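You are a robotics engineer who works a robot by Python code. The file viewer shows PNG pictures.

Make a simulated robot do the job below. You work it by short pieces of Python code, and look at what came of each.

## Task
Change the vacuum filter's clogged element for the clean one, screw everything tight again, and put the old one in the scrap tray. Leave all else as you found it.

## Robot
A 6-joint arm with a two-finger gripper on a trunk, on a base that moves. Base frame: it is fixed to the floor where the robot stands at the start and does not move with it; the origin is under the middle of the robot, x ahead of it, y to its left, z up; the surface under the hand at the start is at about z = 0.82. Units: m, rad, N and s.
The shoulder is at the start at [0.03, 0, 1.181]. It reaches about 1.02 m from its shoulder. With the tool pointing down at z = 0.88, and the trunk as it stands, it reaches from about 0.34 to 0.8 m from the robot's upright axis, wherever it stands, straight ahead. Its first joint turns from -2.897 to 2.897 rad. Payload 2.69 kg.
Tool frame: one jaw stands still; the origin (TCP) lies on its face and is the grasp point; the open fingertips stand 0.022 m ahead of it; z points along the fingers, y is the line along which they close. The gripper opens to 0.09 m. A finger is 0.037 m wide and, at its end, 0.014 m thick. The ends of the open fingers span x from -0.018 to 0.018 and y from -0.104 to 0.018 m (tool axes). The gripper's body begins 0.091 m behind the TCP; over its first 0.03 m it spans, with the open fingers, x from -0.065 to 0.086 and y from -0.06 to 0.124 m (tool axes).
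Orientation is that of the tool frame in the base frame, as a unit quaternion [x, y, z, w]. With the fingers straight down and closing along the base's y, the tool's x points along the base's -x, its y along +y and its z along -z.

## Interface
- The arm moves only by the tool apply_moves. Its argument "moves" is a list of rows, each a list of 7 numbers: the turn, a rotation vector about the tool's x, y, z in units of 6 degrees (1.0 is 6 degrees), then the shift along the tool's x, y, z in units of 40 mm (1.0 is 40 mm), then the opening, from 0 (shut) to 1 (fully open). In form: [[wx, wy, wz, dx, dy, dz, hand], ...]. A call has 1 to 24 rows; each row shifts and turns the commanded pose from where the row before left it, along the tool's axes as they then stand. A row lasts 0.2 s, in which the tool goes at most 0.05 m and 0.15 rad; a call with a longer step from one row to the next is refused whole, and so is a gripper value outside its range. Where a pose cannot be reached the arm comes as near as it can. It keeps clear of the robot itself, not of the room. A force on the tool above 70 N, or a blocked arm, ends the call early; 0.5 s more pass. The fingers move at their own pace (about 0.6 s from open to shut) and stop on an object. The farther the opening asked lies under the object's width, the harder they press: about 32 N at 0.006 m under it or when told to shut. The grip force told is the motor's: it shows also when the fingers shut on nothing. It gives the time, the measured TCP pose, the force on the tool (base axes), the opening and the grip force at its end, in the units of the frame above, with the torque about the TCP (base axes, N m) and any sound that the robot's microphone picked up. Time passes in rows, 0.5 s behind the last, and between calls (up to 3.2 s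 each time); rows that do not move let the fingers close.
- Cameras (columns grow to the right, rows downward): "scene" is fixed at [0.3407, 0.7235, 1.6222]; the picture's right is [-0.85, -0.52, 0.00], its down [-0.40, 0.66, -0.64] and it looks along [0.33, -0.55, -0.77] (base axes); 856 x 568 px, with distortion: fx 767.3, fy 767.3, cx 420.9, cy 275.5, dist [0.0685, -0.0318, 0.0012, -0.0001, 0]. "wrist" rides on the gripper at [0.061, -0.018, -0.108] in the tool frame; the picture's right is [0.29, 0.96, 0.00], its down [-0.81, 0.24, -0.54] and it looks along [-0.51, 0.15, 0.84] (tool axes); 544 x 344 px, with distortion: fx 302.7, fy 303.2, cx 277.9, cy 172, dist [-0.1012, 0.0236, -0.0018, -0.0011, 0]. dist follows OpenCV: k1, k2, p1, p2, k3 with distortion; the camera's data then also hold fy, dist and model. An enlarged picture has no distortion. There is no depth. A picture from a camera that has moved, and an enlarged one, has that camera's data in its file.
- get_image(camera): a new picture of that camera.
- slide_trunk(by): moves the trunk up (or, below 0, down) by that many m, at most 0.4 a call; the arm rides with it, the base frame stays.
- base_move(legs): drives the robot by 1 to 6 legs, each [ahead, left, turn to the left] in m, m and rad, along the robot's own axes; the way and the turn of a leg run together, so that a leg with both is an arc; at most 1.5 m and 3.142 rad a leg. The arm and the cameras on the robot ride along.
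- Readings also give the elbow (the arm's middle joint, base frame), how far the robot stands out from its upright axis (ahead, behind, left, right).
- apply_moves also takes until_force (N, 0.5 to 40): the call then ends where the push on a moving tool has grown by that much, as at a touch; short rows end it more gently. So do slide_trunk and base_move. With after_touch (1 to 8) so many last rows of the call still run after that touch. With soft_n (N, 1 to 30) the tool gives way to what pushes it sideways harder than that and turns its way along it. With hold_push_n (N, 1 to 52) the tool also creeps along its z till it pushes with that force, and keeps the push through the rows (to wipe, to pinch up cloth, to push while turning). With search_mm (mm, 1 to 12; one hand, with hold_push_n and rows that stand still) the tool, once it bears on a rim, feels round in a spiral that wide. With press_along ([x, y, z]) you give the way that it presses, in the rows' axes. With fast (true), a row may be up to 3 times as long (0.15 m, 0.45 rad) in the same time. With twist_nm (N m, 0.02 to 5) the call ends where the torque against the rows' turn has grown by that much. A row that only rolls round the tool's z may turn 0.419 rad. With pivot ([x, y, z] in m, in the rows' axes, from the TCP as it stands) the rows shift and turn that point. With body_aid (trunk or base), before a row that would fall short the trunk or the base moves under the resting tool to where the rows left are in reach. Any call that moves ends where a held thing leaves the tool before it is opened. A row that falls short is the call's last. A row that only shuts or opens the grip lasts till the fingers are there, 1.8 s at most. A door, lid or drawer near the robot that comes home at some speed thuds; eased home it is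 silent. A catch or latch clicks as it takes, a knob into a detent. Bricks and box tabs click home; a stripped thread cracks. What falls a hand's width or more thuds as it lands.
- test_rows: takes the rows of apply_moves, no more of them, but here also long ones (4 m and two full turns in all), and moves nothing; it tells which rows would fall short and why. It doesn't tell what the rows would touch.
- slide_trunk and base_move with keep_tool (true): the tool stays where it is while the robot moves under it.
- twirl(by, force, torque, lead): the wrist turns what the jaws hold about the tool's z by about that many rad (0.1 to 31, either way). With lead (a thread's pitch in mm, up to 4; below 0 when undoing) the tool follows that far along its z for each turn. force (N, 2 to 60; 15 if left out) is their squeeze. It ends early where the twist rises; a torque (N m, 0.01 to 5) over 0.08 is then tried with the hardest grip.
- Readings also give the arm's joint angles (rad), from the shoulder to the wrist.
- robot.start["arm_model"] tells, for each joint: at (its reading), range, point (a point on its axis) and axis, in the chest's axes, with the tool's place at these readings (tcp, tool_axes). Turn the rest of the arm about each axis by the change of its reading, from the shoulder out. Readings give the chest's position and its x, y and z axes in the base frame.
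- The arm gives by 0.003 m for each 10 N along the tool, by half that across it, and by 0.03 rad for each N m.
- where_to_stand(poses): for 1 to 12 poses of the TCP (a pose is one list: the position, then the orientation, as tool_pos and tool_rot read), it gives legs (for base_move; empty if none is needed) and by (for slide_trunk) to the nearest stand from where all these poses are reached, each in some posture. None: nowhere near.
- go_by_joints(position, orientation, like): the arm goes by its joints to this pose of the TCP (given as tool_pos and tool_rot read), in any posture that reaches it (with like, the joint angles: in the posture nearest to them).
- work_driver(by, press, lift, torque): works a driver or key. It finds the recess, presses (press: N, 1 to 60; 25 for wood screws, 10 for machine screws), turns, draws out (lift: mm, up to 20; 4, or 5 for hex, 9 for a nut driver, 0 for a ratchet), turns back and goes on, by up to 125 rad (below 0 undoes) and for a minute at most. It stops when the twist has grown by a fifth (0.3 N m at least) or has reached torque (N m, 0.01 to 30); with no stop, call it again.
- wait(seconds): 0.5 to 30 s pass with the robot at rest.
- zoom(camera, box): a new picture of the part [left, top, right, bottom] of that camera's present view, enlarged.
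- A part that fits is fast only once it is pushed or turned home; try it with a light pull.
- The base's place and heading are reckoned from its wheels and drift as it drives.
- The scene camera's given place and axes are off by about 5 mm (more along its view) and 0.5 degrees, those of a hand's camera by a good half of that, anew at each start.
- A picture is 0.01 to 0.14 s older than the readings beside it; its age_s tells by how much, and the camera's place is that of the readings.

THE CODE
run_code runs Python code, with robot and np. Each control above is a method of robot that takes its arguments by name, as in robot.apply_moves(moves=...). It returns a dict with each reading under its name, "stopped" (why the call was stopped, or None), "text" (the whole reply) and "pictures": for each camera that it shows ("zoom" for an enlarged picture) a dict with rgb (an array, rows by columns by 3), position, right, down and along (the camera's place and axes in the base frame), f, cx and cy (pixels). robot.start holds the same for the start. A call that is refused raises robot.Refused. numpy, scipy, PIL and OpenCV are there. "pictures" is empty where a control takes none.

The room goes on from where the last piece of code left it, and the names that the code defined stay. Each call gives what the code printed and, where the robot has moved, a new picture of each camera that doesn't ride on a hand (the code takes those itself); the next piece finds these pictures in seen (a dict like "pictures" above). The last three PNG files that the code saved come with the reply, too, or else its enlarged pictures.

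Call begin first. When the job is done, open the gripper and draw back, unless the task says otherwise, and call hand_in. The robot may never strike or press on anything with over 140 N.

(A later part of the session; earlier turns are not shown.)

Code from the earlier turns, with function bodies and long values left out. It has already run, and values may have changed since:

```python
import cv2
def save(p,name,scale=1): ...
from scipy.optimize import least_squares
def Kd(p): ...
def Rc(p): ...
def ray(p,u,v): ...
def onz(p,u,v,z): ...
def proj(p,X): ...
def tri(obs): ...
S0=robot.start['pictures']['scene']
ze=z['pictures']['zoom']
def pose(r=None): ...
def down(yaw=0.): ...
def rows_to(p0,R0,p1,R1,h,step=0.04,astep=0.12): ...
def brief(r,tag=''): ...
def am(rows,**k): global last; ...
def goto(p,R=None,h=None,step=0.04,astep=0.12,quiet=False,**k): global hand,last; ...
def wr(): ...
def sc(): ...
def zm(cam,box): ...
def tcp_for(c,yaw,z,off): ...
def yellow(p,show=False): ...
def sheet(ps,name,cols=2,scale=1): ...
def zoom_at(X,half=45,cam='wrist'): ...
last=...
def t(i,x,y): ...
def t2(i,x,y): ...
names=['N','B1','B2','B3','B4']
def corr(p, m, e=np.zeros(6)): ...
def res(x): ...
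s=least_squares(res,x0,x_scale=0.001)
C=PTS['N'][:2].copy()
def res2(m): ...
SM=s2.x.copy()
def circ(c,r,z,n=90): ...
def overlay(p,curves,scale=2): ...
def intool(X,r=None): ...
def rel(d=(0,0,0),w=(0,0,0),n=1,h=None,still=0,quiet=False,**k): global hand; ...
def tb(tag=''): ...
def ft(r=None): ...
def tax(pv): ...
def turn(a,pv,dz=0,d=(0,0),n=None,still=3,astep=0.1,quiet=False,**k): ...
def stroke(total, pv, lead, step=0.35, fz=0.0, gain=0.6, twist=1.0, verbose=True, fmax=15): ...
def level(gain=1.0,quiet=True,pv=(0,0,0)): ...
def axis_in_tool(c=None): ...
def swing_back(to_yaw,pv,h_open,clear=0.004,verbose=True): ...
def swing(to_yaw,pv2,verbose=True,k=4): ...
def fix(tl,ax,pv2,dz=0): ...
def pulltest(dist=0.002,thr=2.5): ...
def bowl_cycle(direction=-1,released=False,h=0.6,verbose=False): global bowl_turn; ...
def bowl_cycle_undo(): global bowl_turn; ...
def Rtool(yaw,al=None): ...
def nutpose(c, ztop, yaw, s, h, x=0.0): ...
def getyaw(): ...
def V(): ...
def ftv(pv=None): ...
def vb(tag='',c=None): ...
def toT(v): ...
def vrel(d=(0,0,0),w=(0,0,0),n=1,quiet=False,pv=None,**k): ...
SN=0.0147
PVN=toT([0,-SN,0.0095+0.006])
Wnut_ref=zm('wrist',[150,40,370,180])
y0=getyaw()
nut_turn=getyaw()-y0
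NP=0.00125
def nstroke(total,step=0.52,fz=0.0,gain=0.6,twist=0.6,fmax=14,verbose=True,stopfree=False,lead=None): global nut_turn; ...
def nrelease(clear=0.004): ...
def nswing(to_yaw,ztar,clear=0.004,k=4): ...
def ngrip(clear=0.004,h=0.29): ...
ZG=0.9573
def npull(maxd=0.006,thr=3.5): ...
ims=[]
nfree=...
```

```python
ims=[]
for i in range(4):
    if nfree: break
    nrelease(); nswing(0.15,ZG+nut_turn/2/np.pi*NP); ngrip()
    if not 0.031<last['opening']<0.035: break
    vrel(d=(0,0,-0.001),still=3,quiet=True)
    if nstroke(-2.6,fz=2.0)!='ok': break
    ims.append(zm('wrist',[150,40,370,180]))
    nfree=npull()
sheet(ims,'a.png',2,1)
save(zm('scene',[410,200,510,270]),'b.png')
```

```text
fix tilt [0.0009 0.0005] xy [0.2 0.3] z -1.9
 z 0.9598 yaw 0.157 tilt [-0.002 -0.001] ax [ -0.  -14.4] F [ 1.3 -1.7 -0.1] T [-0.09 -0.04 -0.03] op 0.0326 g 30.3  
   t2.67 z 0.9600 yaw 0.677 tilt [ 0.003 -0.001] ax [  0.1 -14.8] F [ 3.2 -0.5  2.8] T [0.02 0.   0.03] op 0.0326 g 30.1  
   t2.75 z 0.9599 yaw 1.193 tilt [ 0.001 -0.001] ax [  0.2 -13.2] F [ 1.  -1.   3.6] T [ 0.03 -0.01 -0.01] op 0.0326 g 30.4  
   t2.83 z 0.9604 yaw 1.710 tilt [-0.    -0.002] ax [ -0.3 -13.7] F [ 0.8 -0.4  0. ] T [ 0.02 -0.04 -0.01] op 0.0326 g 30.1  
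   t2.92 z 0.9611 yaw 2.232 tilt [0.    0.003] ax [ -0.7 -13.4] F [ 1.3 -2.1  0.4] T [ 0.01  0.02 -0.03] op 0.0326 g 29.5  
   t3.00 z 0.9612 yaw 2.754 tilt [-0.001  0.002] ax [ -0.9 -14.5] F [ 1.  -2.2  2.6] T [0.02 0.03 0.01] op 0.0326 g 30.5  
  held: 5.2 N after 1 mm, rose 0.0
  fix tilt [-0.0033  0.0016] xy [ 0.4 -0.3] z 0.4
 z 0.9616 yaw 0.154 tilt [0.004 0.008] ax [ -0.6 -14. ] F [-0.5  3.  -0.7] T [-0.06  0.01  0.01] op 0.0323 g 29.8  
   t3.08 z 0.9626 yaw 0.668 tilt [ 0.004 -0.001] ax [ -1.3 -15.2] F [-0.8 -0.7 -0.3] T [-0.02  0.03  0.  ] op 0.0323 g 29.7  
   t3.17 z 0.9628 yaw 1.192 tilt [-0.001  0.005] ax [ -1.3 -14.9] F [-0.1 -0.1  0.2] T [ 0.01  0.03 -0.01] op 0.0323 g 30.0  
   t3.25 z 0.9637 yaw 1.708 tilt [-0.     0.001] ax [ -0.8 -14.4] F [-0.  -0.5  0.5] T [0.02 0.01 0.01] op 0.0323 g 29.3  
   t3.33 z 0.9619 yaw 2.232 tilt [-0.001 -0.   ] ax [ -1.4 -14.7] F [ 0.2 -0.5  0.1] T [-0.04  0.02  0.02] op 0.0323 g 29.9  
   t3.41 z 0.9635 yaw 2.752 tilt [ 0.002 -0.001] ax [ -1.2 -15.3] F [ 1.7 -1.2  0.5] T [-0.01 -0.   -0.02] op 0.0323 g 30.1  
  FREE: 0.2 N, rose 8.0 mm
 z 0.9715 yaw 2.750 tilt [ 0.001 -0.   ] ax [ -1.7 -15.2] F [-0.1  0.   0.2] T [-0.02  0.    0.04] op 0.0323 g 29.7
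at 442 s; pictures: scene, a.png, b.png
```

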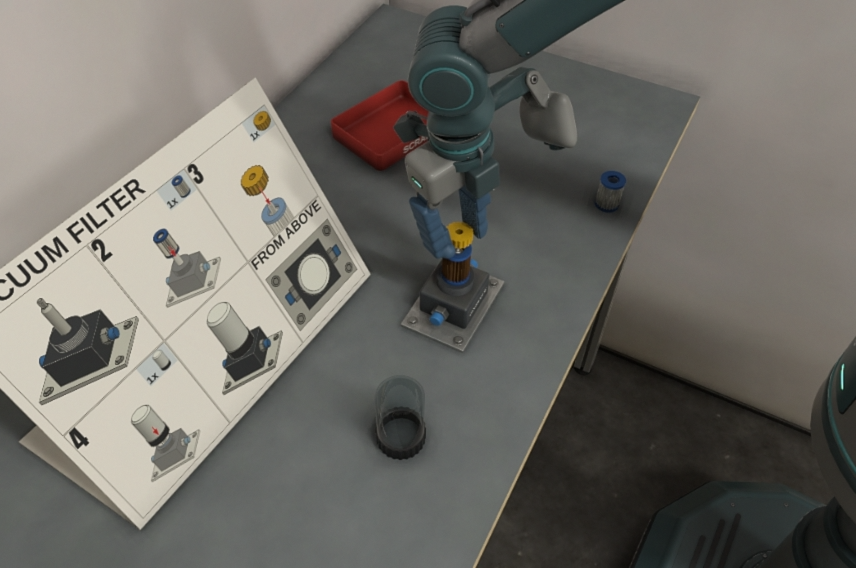

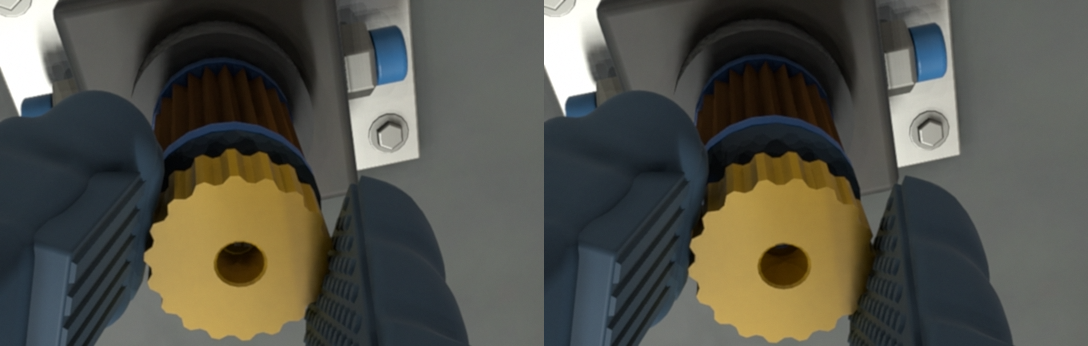

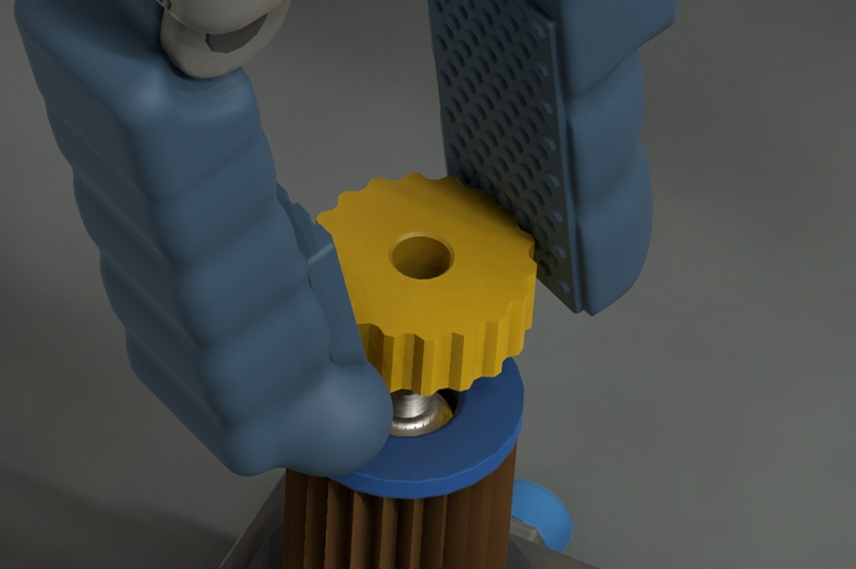

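```python
vrel(d=(0,0,-0.035),n=4)
Wnut_held=zm('wrist',[150,40,370,180])
NPL=np.array([0.63,-0.01])
goto(*nutpose(NPL,0.995,2.1,SN,0.0093),step=0.025,astep=0.08)
goto(*nutpose(NPL,0.845,2.1,SN,0.0093),step=0.02,astep=0.08); vb(c=NPL)
vrel(d=(0,0,0.024),n=24,until_force=2.5); vrel(n=3,quiet=True); vb(c=NPL)
Wn2=zm('wrist',[150,40,370,180])
sheet([Wnut_held,Wn2],'a.png',2,1.3)
u,v=proj(corr(S0,SM),[NPL[0],NPL[1],0.835])[0]
save(zm('scene',[u-50,v-35,u+50,v+35]),'b.png')
save(zm('scene',[410,200,510,300]),'c.png')
```

```text
z 1.0057 yaw 2.750 tilt [ 0.001 -0.   ] ax [  0.4 -15.9] F [-0.7  0.1 -0.1] T [0.01 0.02 0.  ] op 0.0323 g 29.3  
 p [ 0.6188 -0.0162  1.0033] yaw 2.102 z [-0.1329 -0.0756 -0.9882] F [-0.4, -0.5, 0.6] T [-0.02, -0.03, 0.0] op 0.0323 g 29.2 stop: None
 p [ 0.6183 -0.0184  0.8558] yaw 2.102 z [-0.1329 -0.0756 -0.9882] F [-0.4, -0.4, 0.6] T [0.0, 0.03, 0.01] op 0.0323 g 29.9 stop: None
 z 0.8558 yaw 2.102 tilt [0.002 0.004] ax [ -1.3 -14.3] F [ 0.1  0.5 -0.6] T [-0.03 -0.02 -0.01] op 0.0323 g 29.9  
 z 0.8446 yaw 2.102 tilt [0.002 0.004] ax [-148.4  -96.2] F [-0.7 -0.3 -0.8] T [-0.04  0.04  0.03] op 0.0323 g 29.9 stopped in row 12: the force on the tool changed by as much as was ask 
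 z 0.8446 yaw 2.102 tilt [0.002 0.004] ax [ -0.6 -16. ] F [-0.4 -0.1 -1.2] T [-0.01  0.01 -0.02] op 0.0323 g 28.8
at 452 s; pictures: scene, a.png, b.png, c.png
```

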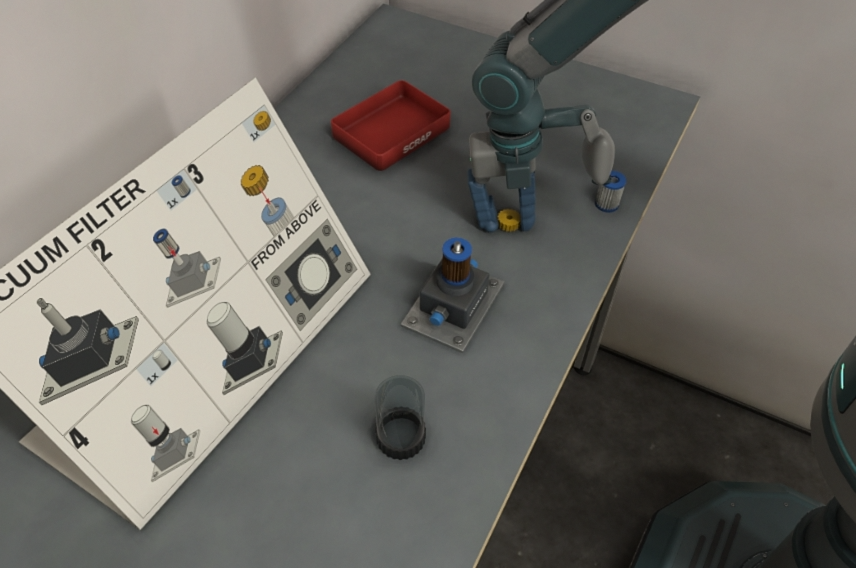

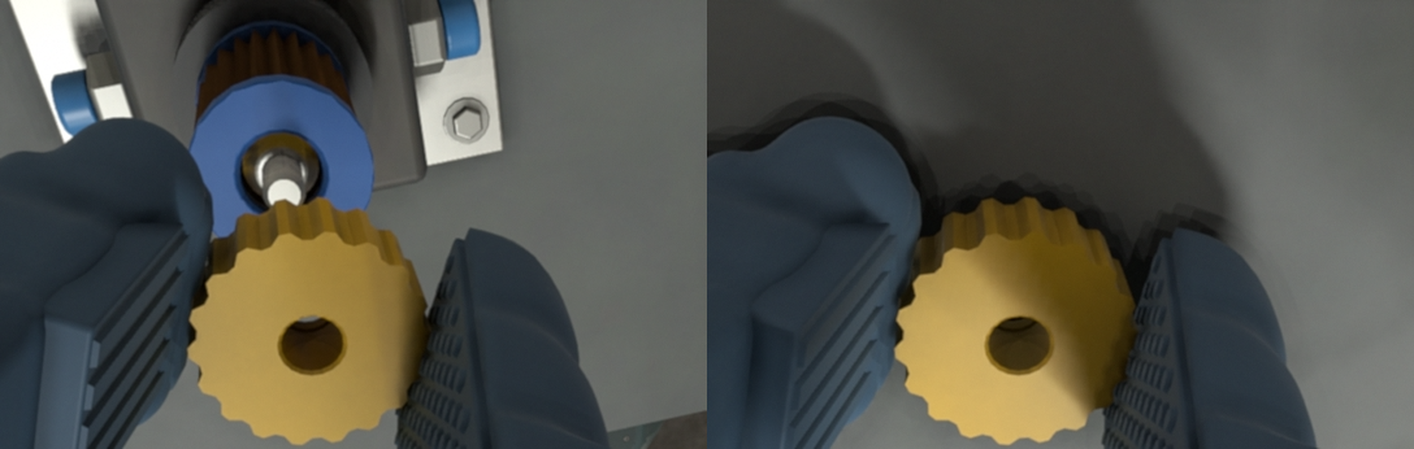

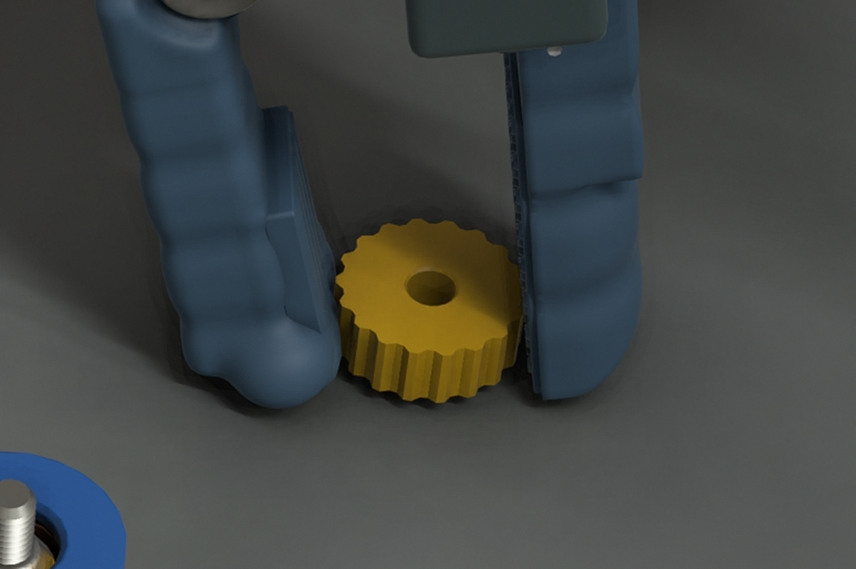

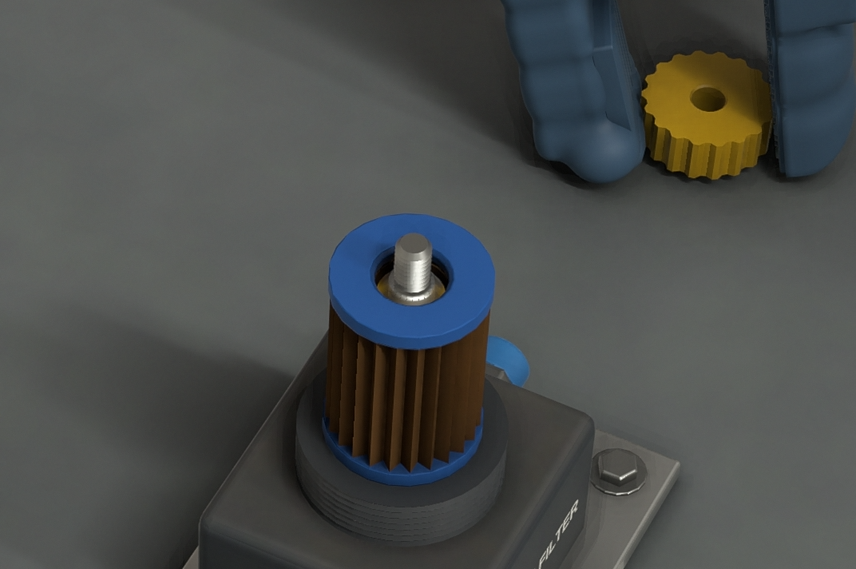

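```python
nut_place=last
vrel(n=3,h=0.365)
vrel(d=(0,0.001,-0.001),n=1,still=2,h=0.415)
vrel(d=(0,0.001,-0.004),n=2,h=0.45)
vrel(d=(0,0,-0.03),n=3)
vrel(d=(0,0,-0.06),n=3,h=0.6)
u,v=proj(corr(S0,SM),[NPL[0],NPL[1],0.835])[0]
Znut_table=zm('scene',[u-50,v-35,u+50,v+35]); save(Znut_table,'b.png')
Wn3=wr(); save(Wn3,'a.png',2)
```

```text
z 0.8440 yaw 2.098 tilt [0.001 0.004] ax [-149.3  -95. ] F [ 0.1  0.8 -1.6] T [-0.    0.03  0.02] op 0.0333 g 1.9  
 z 0.8468 yaw 2.100 tilt [-0.001  0.006] ax [-148.6  -96.3] F [-0.   0.1  0.3] T [ 0.04 -0.   -0.03] op 0.0375 g 0.1  
 z 0.8507 yaw 2.100 tilt [-0.002  0.004] ax [-150.3  -96.8] F [-0.4  0.5  0. ] T [-0.02 -0.   -0.  ] op 0.04 g 0.0  
 z 0.8804 yaw 2.102 tilt [-0.002  0.004] ax [-149.2  -96.3] F [ 0.8  0.  -0.1] T [-0.01 -0.02 -0.03] op 0.04 g 0.0  
 z 0.9403 yaw 2.102 tilt [-0.003  0.002] ax [-149.7  -97.2] F [ 0.6 -1.3  0.1] T [-0.01 -0.03 -0.03] op 0.0533 g 0.0
at 456 s; pictures: scene, b.png, a.png
```

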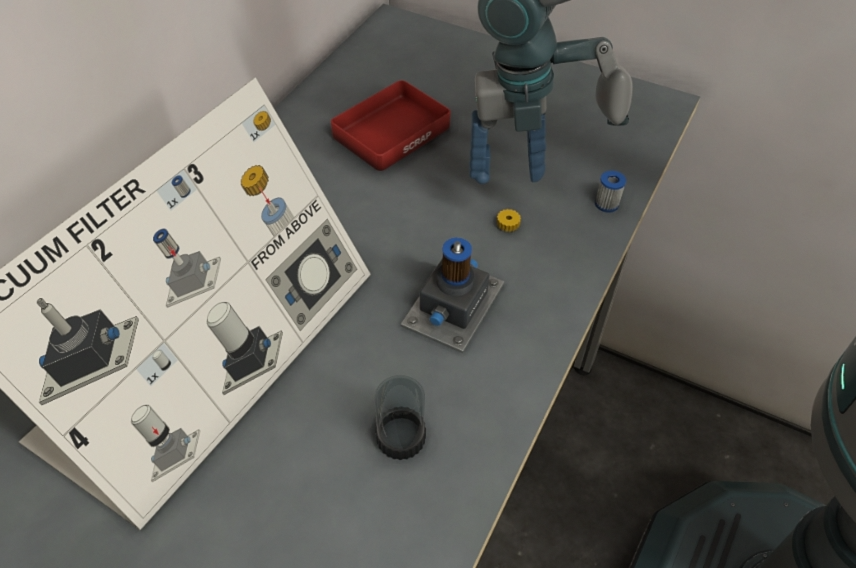

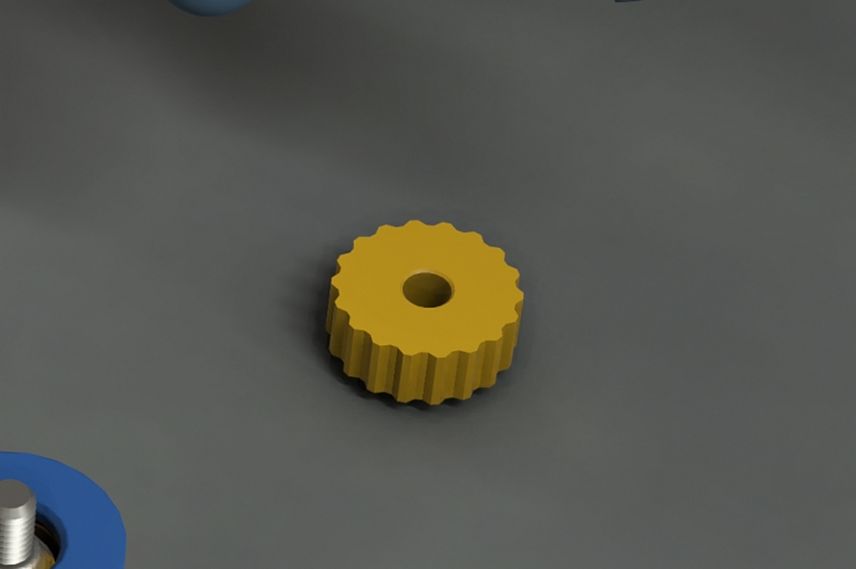

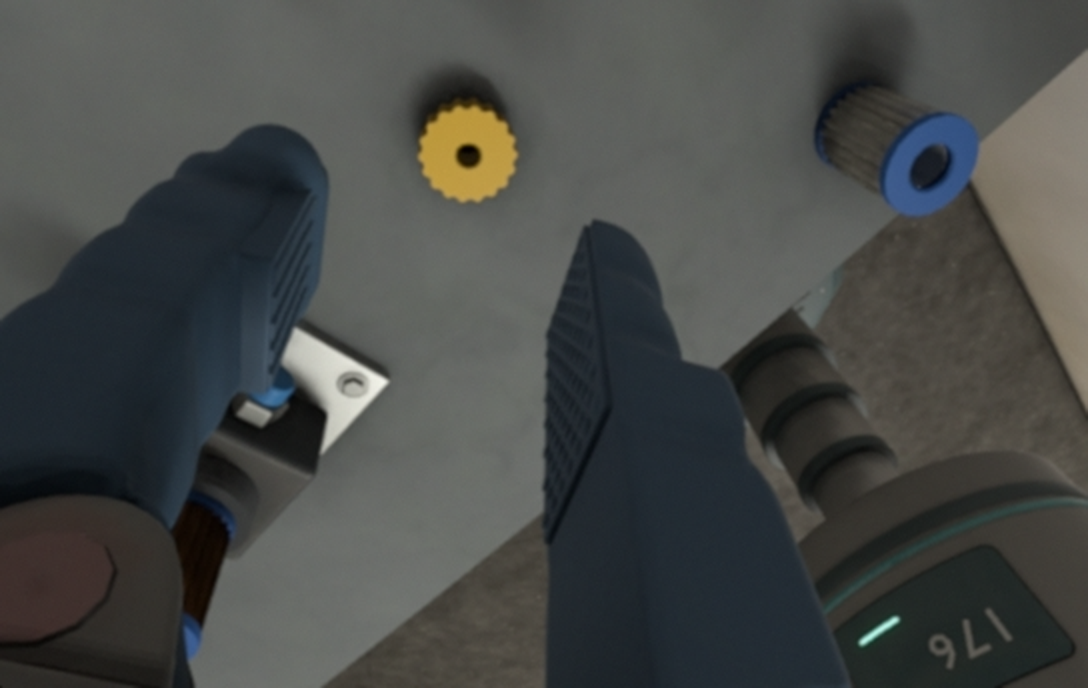

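```python
RE=0.018
goto([0.62,0.0,1.01],down(2.1),h=0.6,step=0.03,astep=0.08)
goto(tcp_for(C,2.1,1.0,(0,-RE-0.005)),down(2.1),step=0.03)
Wpost=zoom_at([C[0],C[1],0.935],55)[0]
goto(tcp_for(C,2.1,0.975,(0,-RE-0.005)),down(2.1),step=0.02)
goto(tcp_for(C,2.1,0.918,(0,-RE-0.005)),down(2.1),step=0.005,until_force=3); tb()
rel(d=(0,-0.008,0),n=10,until_force=2.0)
for h in [0.44,0.40,0.36]:
    rel(n=4,h=h)
    if last['grasp_force']>10: break
Wel_ref=zm('wrist',[150,70,370,210])
sheet([Wpost,Wel_ref],'a.png',2,1.3)
save(zm('scene',[410,200,510,300]),'b.png')
```

```text
p [0.6206 0.0003 1.0098] yaw 2.102 z [ 0.0025 -0.0037 -1.    ] F [-0.2, 0.7, 0.0] T [0.0, 0.02, -0.01] op 0.0533 g 0.0 stop: None
 p [0.605  0.1478 0.9997] yaw 2.093 z [ 0.0027  0.0007 -1.    ] F [0.2, 0.1, 0.0] T [0.0, -0.01, -0.01] op 0.0533 g 0.1 stop: None
 p [0.6026 0.1464 0.9762] yaw 2.102 z [ 0.001   0.0017 -1.    ] F [0.7, 0.2, 0.8] T [0.04, 0.0, 0.0] op 0.0533 g 0.1 stop: None
 p [0.6046 0.147  0.9168] yaw 2.102 z [ 0. -0. -1.] F [0.5, -0.2, 1.0] T [-0.07, -0.02, -0.06] op 0.0533 g 0.1 stop: None
 p [0.6046 0.147  0.9168] yaw 2.102 tilt [ 0. -0.] ax [  0.3 -22.6] Ft [ 0.4 -0.3 -1. ] Tt [-0.02  0.07  0.06] op 0.0533 g 0.1  
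 p [0.61   0.1487 0.9171] yaw 2.102 tilt [-0.002  0.001] ax [ -1.  -17.1] Ft [0.4 0.6 0.2] Tt [ 0.02  0.03 -0.01] op 0.0533 g 0.1 stopped in row 9: the force on the tool changed by as much as was asked; the commanded pose now lies on the row's line, as far along as the tool got 
 p [0.61   0.1488 0.9175] yaw 2.102 tilt [-0.004 -0.002] ax [ -0.9 -17.1] Ft [-0.2  1.3  0.8] Tt [-0.01  0.    0.01] op 0.0398 g 0.1  
 p [0.61   0.1488 0.9172] yaw 2.102 tilt [-0.004 -0.002] ax [ -0.9 -17.1] Ft [-0.3  1.7 -0.3] Tt [-0.02 -0.03 -0.01] op 0.0353 g 0.2  
 p [0.6102 0.149  0.9172] yaw 2.102 tilt [-0.004 -0.002] ax [ -0.8 -16.8] Ft [-0.   0.8 -1. ] Tt [-0.01  0.02  0.01] op 0.0347 g 13.6
at 469 s; pictures: scene, a.png, b.png
```

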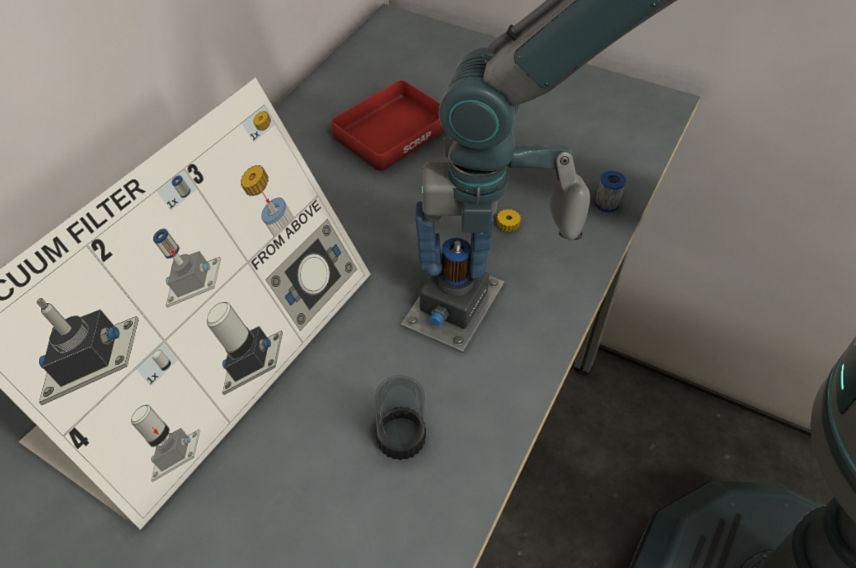

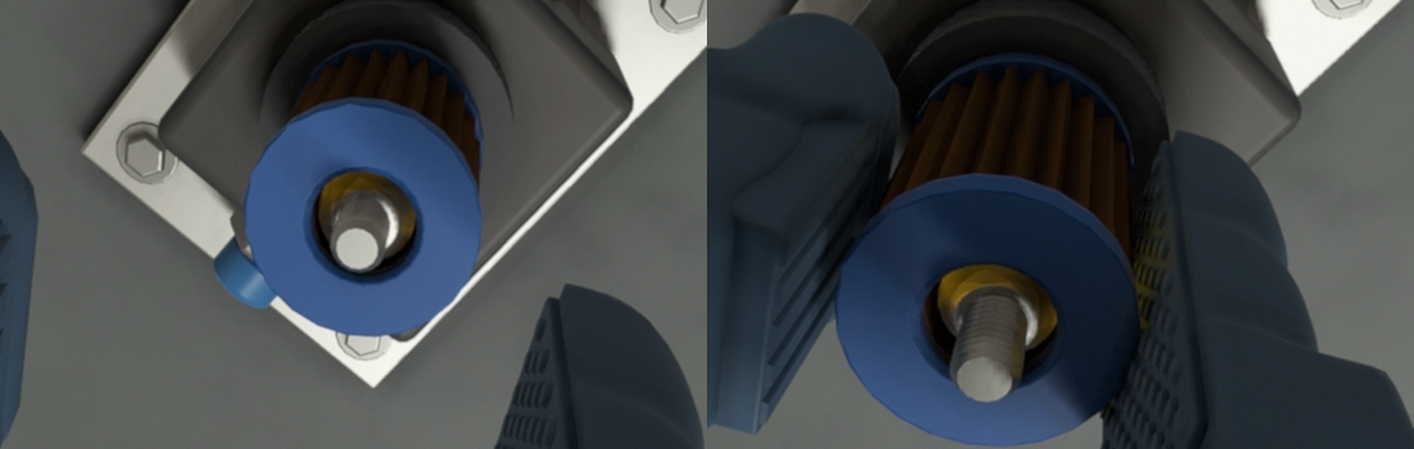

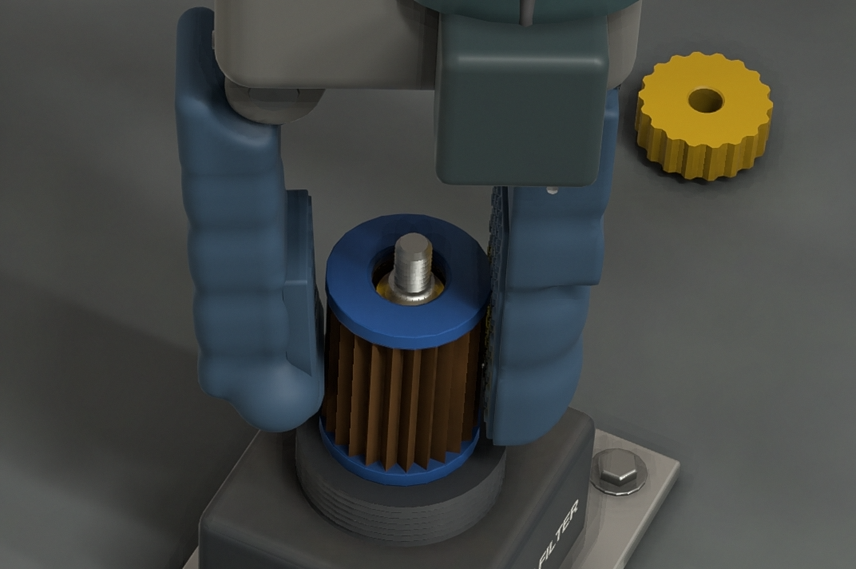

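```python
el_grip=last
rel(d=(0,0.0004,-0.03),n=10,until_force=5)
if not last['stopped']: rel(d=(0,0,-0.06),n=12,until_force=5)
rel(n=3)
save(zm('scene',[390,150,530,310]),'b.png')
save(wr(),'a.png',2)
```

```text
p [0.6088 0.1506 0.9466] yaw 2.102 tilt [-0.004 -0.002] ax [  1.3 -17.2] Ft [ 1.3 -0.1  0.8] Tt [-0.03  0.03  0.04] op 0.0347 g 13.6  
 p [0.6095 0.1493 1.0063] yaw 2.102 tilt [-0.004 -0.002] ax [ -0.2 -17.2] Ft [ 0.4 -0.2 -0.2] Tt [-0.02 -0.03 -0.  ] op 0.0347 g 14.2  
 p [0.6092 0.1492 1.006 ] yaw 2.102 tilt [-0.004 -0.002] ax [ -0.1 -17.5] Ft [-0.2  0.2  0. ] Tt [-0.01  0.02  0.03] op 0.0347 g 13.7
at 475 s; pictures: scene, b.png, a.png
```

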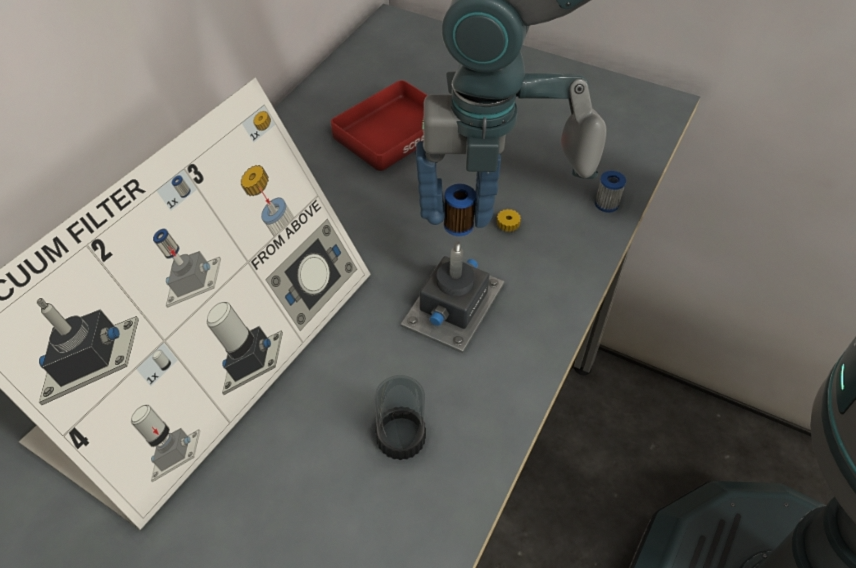

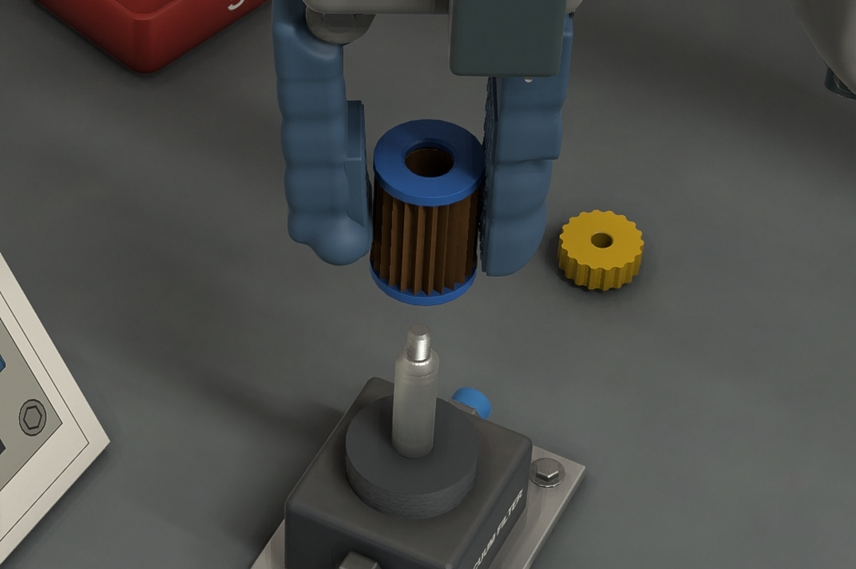

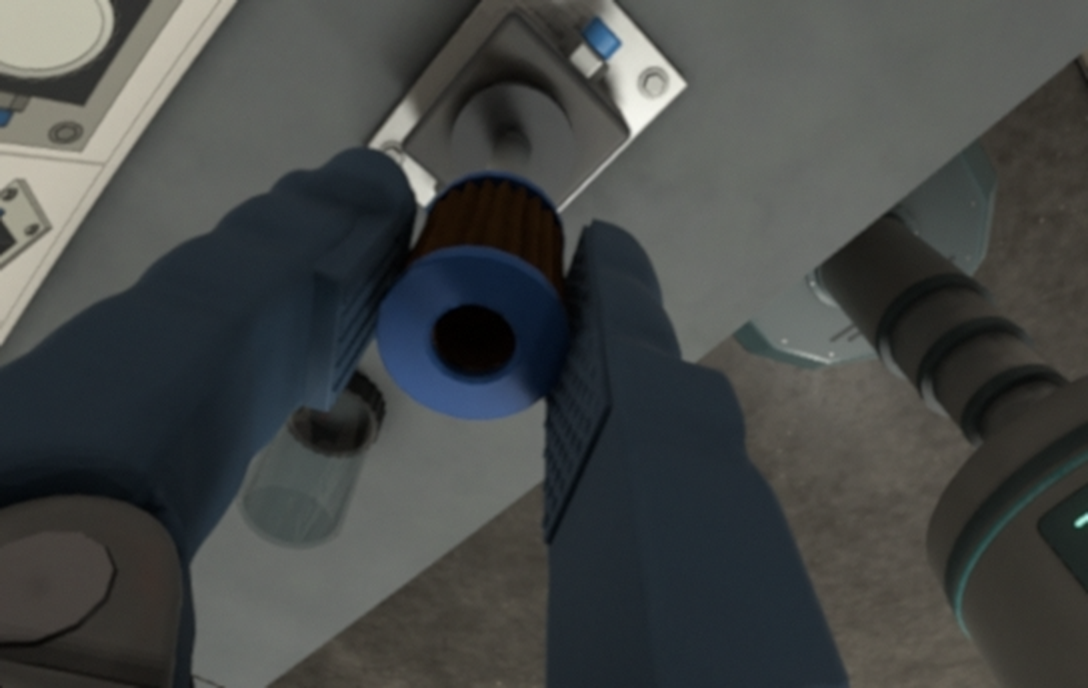

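```python
OP=np.array([0.68,-0.16])
goto(tcp_for(OP,2.1,1.0,(0,-0.0175)),down(2.1),step=0.03)
goto(tcp_for(OP,2.1,0.872,(0,-0.0175)),down(2.1),step=0.02)
rel(d=(0,0,0.026),n=20,until_force=2.5)
rel(d=(0,0,0.0005),n=1,still=3)
old_place=last
u,v=proj(corr(S0,SM),[OP[0],OP[1],0.85])[0]
save(zm('scene',[u-60,v-40,u+60,v+40]),'b.png')
```

```text
p [ 0.6652 -0.1698  1.0017] yaw 2.102 z [-0.0045  0.0003 -1.    ] F [0.7, -0.6, -1.0] T [-0.01, 0.0, 0.01] op 0.0347 g 13.6 stop: None
 p [ 0.6665 -0.1676  0.8697] yaw 2.101 z [ 0.0062 -0.0012 -1.    ] F [-0.4, 0.5, 0.0] T [-0.02, -0.01, 0.02] op 0.0347 g 13.1 stop: None
 p [ 0.6671 -0.1691  0.8554] yaw 2.102 tilt [ 0.005 -0.003] ax [-304.  -128.7] Ft [-0.2 -0.7  0. ] Tt [-0.01  0.    0.01] op 0.0347 g 13.1 stopped in row 14: the force on the tool changed by as much as was asked; the commanded pose now lies on the row's line, as far along as the tool got 
 p [ 0.6668 -0.1696  0.8552] yaw 2.101 tilt [ 0.006 -0.001] ax [-304.4 -128.9] Ft [-0.3 -0.2 -0.6] Tt [ 0.05 -0.01 -0.01] op 0.0347 g 13.5
at 485 s; pictures: scene, b.png
```

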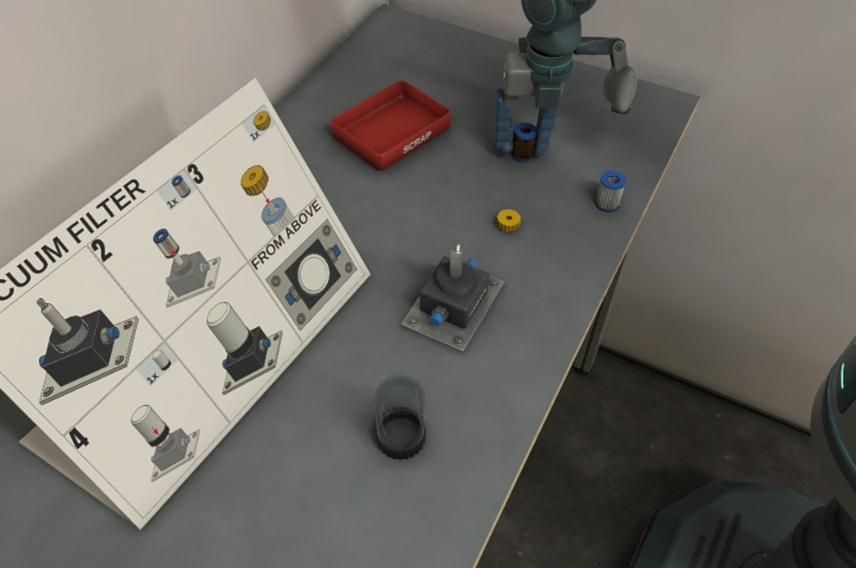

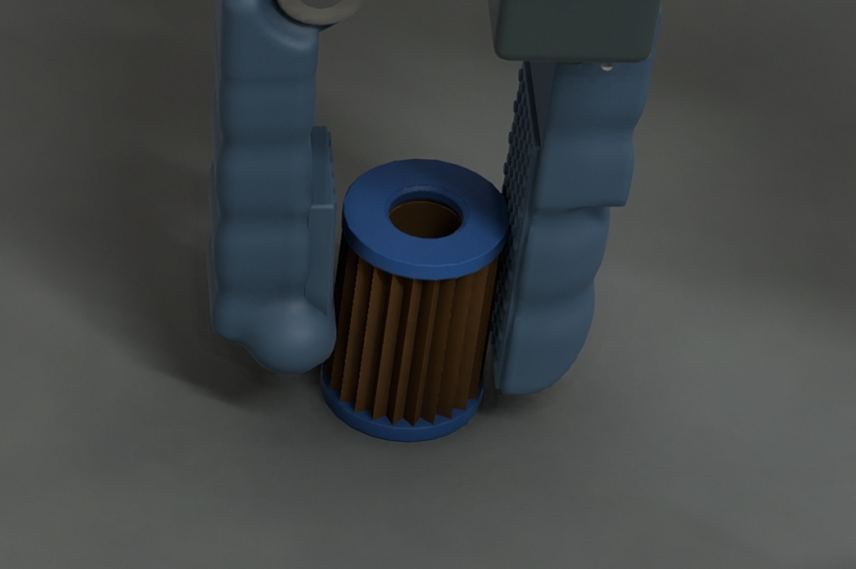

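```python
rel(n=3,h=0.42); rel(d=(0,0.005,0),n=2,h=0.56)
rel(d=(0,0,-0.10),n=5)
Wold=zoom_at([OP[0],OP[1],0.872],55)[0]
# refit with the touched height of the nut
def res_b(x): return np.append(res(x),(x[8]-0.9475)/0.0007)
s=least_squares(res_b,s.x,x_scale=0.001); MNT=s.x[:6].copy(); PTS=dict(zip(names,s.x[6:21].reshape(5,3))); print(MNT,PTS)
s2=least_squares(res2,SM,x_scale=0.001); SM=s2.x.copy()
e0=onz(corr(ze,SM),418,248,0.872); print(e0)
EP=e0[:2]
goto(tcp_for(EP,2.1,0.955,(0,-0.024)),down(2.1),step=0.03)
Wnew=zoom_at([EP[0],EP[1],0.872],55)[0]
sheet([Wold,Wnew],'a.png',2,1.3)
```

```text
p [ 0.6674 -0.168   0.8537] yaw 2.102 tilt [ 0.004 -0.   ] ax [-303.2 -127.9] Ft [ 0.3 -0.2 -0.4] Tt [-0.01  0.    0.03] op 0.038 g 0.0  
 p [ 0.6632 -0.1717  0.8538] yaw 2.102 tilt [0.001 0.002] ax [-304.2 -133.4] Ft [ 1.  -0.2  0.3] Tt [ 0.03 -0.02 -0.01] op 0.0497 g 0.2  
 p [ 0.6621 -0.1707  0.9555] yaw 2.102 tilt [0.003 0.001] ax [-302.8 -133.9] Ft [-0.6  0.7 -0.5] Tt [-0.03  0.01 -0.02] op 0.0497 g 0.1  
[-0.0026  0.0002 -0.0022  0.0019  0.0084 -0.0029] {'N': array([0.6243, 0.1582, 0.9474]), 'B1': array([0.6539, 0.2141, 0.826 ]), 'B2': array([0.6605, 0.1065, 0.8266]), 'B3': array([0.588 , 0.2098, 0.8273]), 'B4': array([0.5951, 0.1019, 0.8279])}
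[ 0.5258 -0.1259  0.872 ]
 p [ 0.5049 -0.1373  0.9542] yaw 2.102 z [ 0.0062 -0.0012 -1.    ] F [-0.7, -0.6, -0.4] T [-0.02, 0.0, 0.02] op 0.0497 g 0.1 stop: None
at 490 s; pictures: scene, a.png
```

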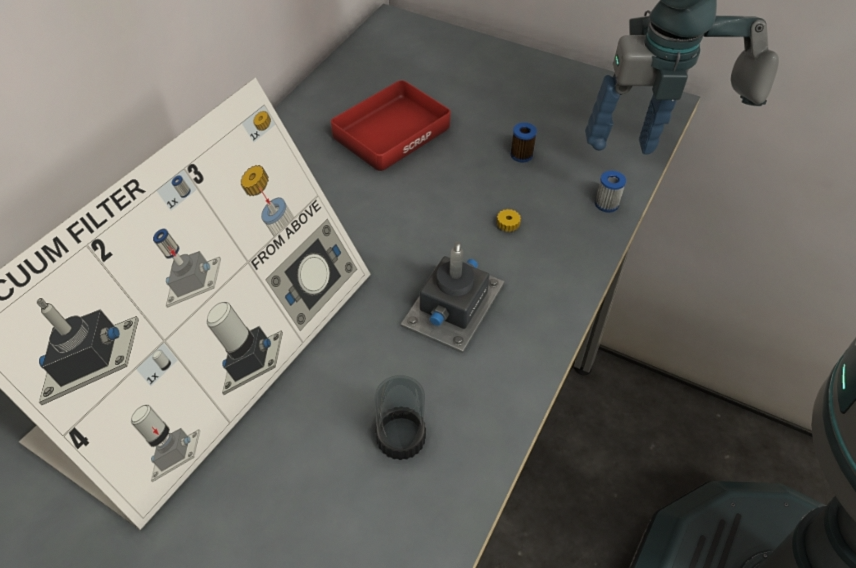

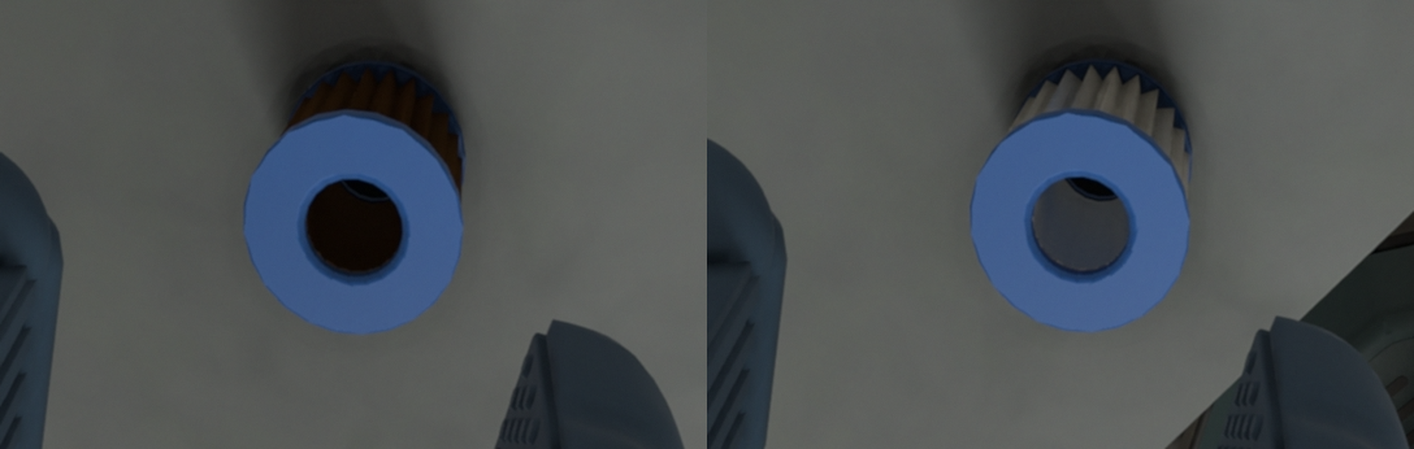

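```python
def ringfit(p,z=None,R=0.018,X0=None,lo=95):
    # fit a level circle to the outer edge of the blue top cap
    rgb=p['rgb']; hsv=cv2.cvtColor(rgb,cv2.COLOR_RGB2HSV)
    m=((hsv[...,0]>100)&(hsv[...,0]<120)&(hsv[...,1]>110)&(hsv[...,2]>lo)).astype(np.uint8)
    m=cv2.morphologyEx(m,cv2.MORPH_OPEN,np.ones((7,7),np.uint8))
    cs,_=cv2.findContours(m,cv2.RETR_EXTERNAL,cv2.CHAIN_APPROX_NONE); c=max(cs,key=cv2.contourArea)[:,0].astype(float)
    q=corr(p,MNT); P=np.array([onz(q,u,v,z)[:2] for u,v in c[::3]])
    f=least_squares(lambda x:np.linalg.norm(P-x[:2],axis=1)-x[2],[*P.mean(0),R],loss='soft_l1',f_scale=0.0002)
    return f.x,np.std(f.fun)
print('old',ringfit(Wold,0.872),'expected',(pose(old_place)[0]+pose(old_place)[1].apply([0,-0.0175,0])))
print('post',ringfit(Wpost,0.934,lo=70),C)
x,_=ringfit(Wnew,0.872); print('new',x,_)
EP=x[:2]
goto(tcp_for(EP,2.1,0.905,(0,-0.024)),down(2.1),step=0.02,h=0.58)
Wnew2=zoom_at([EP[0],EP[1],0.872],70)[0]
x,_=ringfit(Wnew2,0.872,lo=60); print('new',x,_)
save({'rgb':overlay(corr(Wnew2,MNT),[circ(x,x[2],0.872),circ(x,x[2],0.822)])},'a.png')
```

```text
old (array([ 0.6817, -0.1591,  0.0175]), np.float64(8.751977748536882e-05)) expected [ 0.6819 -0.1608  0.8553]
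post (array([0.6258, 0.1578, 0.0178]), np.float64(0.001614296646318693)) [0.6243 0.1582]
new [ 0.5258 -0.1275  0.0175] 7.809136440365071e-05
 p [ 0.5043 -0.1407  0.9049] yaw 2.094 z [-0.0017  0.001  -1.    ] F [0.0, -0.3, -0.6] T [0.0, -0.04, 0.03] op 0.0514 g 0.0 stop: None
new [ 0.5244 -0.1284  0.0177] 0.00027642618596537344
at 491 s; pictures: scene, a.png
```

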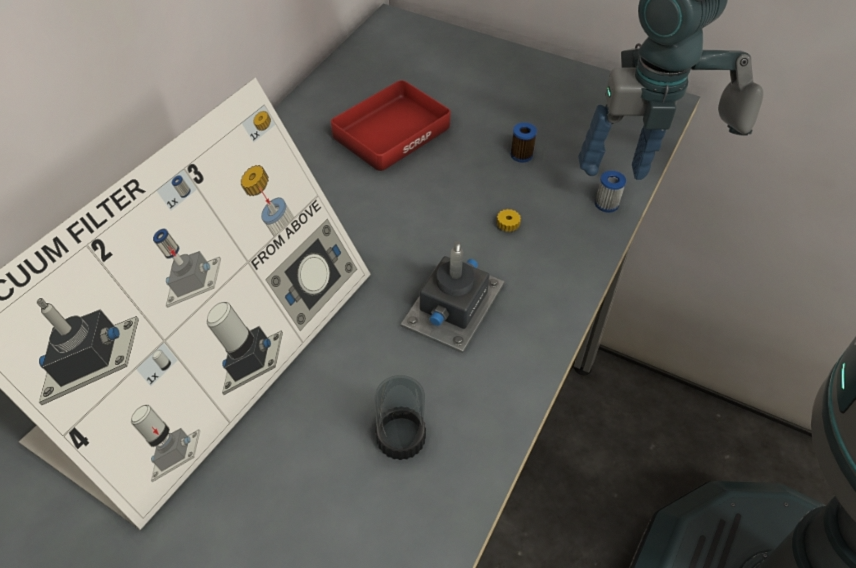

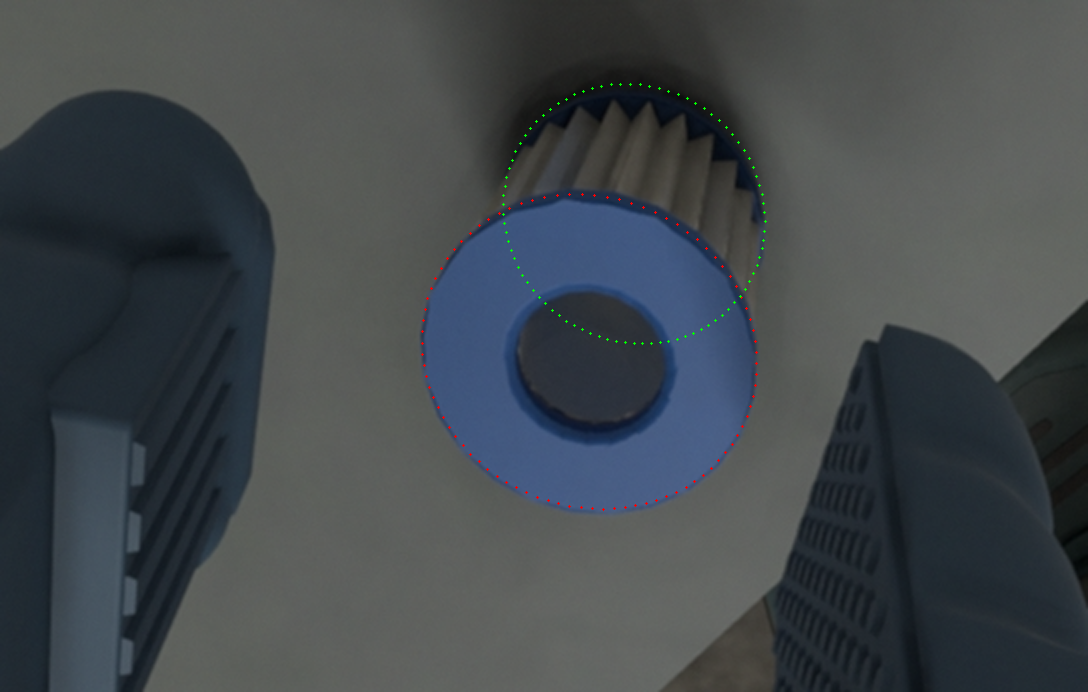

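```python
EP=np.array([0.5251,-0.128])
goto(tcp_for(EP,2.1,0.856,(0,-0.0235)),down(2.1),step=0.005,until_force=3)
Wn=zm('wrist',[150,70,370,210])
x,_=ringfit(Wn,0.872,lo=45); a=intool([x[0],x[1],0.872]); print(x,_,a)
save({'rgb':overlay(corr(Wn,MNT),[circ(x,x[2],0.872),circ(x,x[2],0.822)])},'a.png')
```

```text
p [ 0.5053 -0.1394  0.8557] yaw 2.094 z [-0.0017  0.001  -1.    ] F [0.6, 0.2, 0.1] T [0.0, -0.02, -0.01] op 0.0514 g 0.0 stop: None
[ 0.5259 -0.1287  0.0173] 0.002581658359390381 [ 0.001  -0.0232 -0.0163]
at 493 s; pictures: scene, a.png
```

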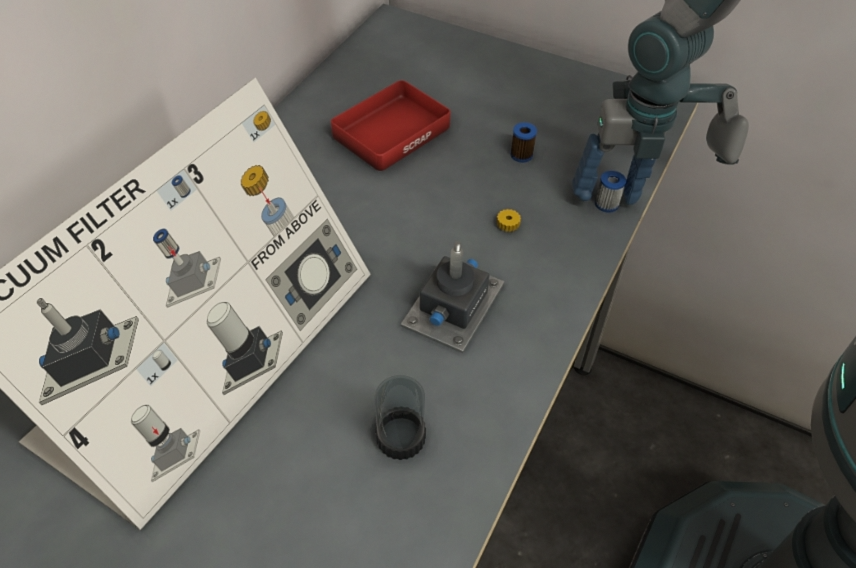

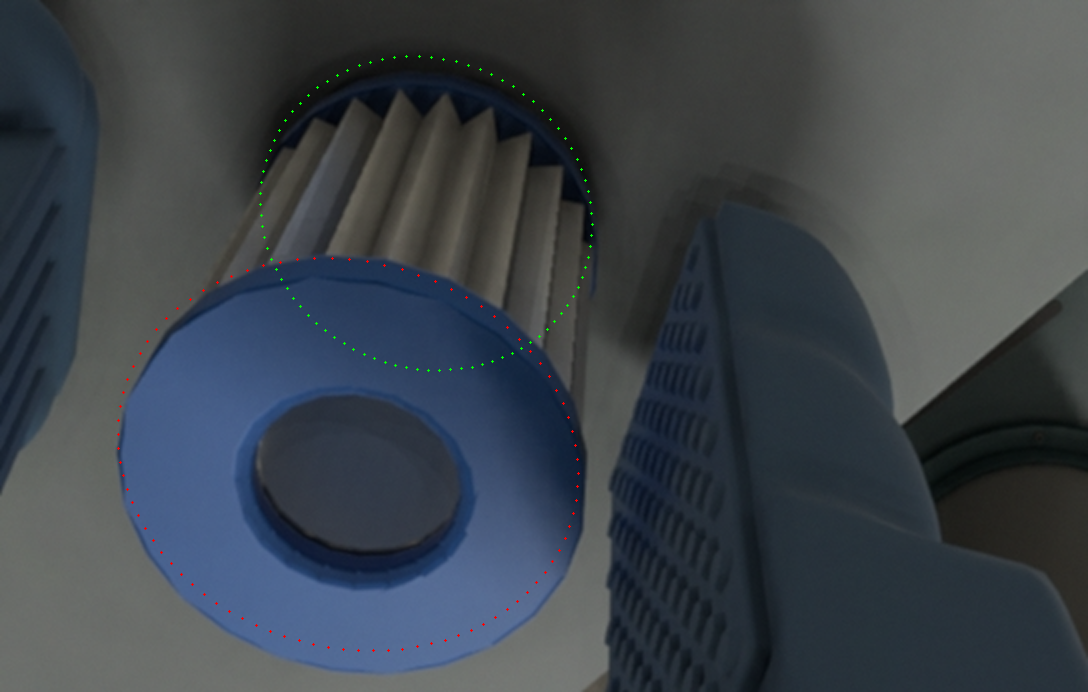

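```python
rel(d=(0,-0.0047,0),n=4,h=0.48,still=1)
for h in [0.44,0.40,0.355]:
    rel(n=3,h=h)
    if last['grasp_force']>10: break
new_grip=last
rel(d=(0,0,-0.02),n=4)
rel(d=(0,0,-0.13),n=6)
Wel_new=zm('wrist',[150,70,370,210])
bl=(0.5*Wel_new['rgb']+0.5*Wel_ref['rgb']).astype(np.uint8)
sheet([Wel_ref,Wel_new,bl],'a.png',2,1.3)
```

```text
p [ 0.5093 -0.1356  0.8562] yaw 2.103 tilt [-0.002  0.004] ax [-194.8 -248.2] Ft [ 1.2 -0.3  1.2] Tt [ 0.    0.01 -0.  ] op 0.0427 g 0.0  
 p [ 0.5093 -0.1359  0.8557] yaw 2.103 tilt [-0.006  0.006] ax [-195.  -248.4] Ft [0.2 0.2 0.2] Tt [ 0.03  0.03 -0.01] op 0.0395 g 0.5  
 p [ 0.5093 -0.1357  0.8563] yaw 2.103 tilt [-0.001 -0.002] ax [-194.9 -248.3] Ft [ 0.1  0.1 -0.2] Tt [ 0.01 -0.   -0.01] op 0.0361 g 0.4  
 p [ 0.5098 -0.1355  0.8562] yaw 2.103 tilt [-0.001 -0.002] ax [-194.9 -247.7] Ft [-0.1 -0.2 -0.4] Tt [ 0.02  0.02 -0.01] op 0.035 g 16.0  
 p [ 0.5095 -0.1373  0.876 ] yaw 2.103 tilt [-0.001 -0.002] ax [-196.3 -248.9] Ft [-0.1  1.   1. ] Tt [-0.01  0.   -0.01] op 0.035 g 16.2  
 p [ 0.5107 -0.137   1.0067] yaw 2.103 tilt [-0.002  0.001] ax [-196.7 -247.7] Ft [0.9 0.6 1. ] Tt [-0.03 -0.03  0.02] op 0.035 g 16.2
at 500 s; pictures: scene, a.png
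```

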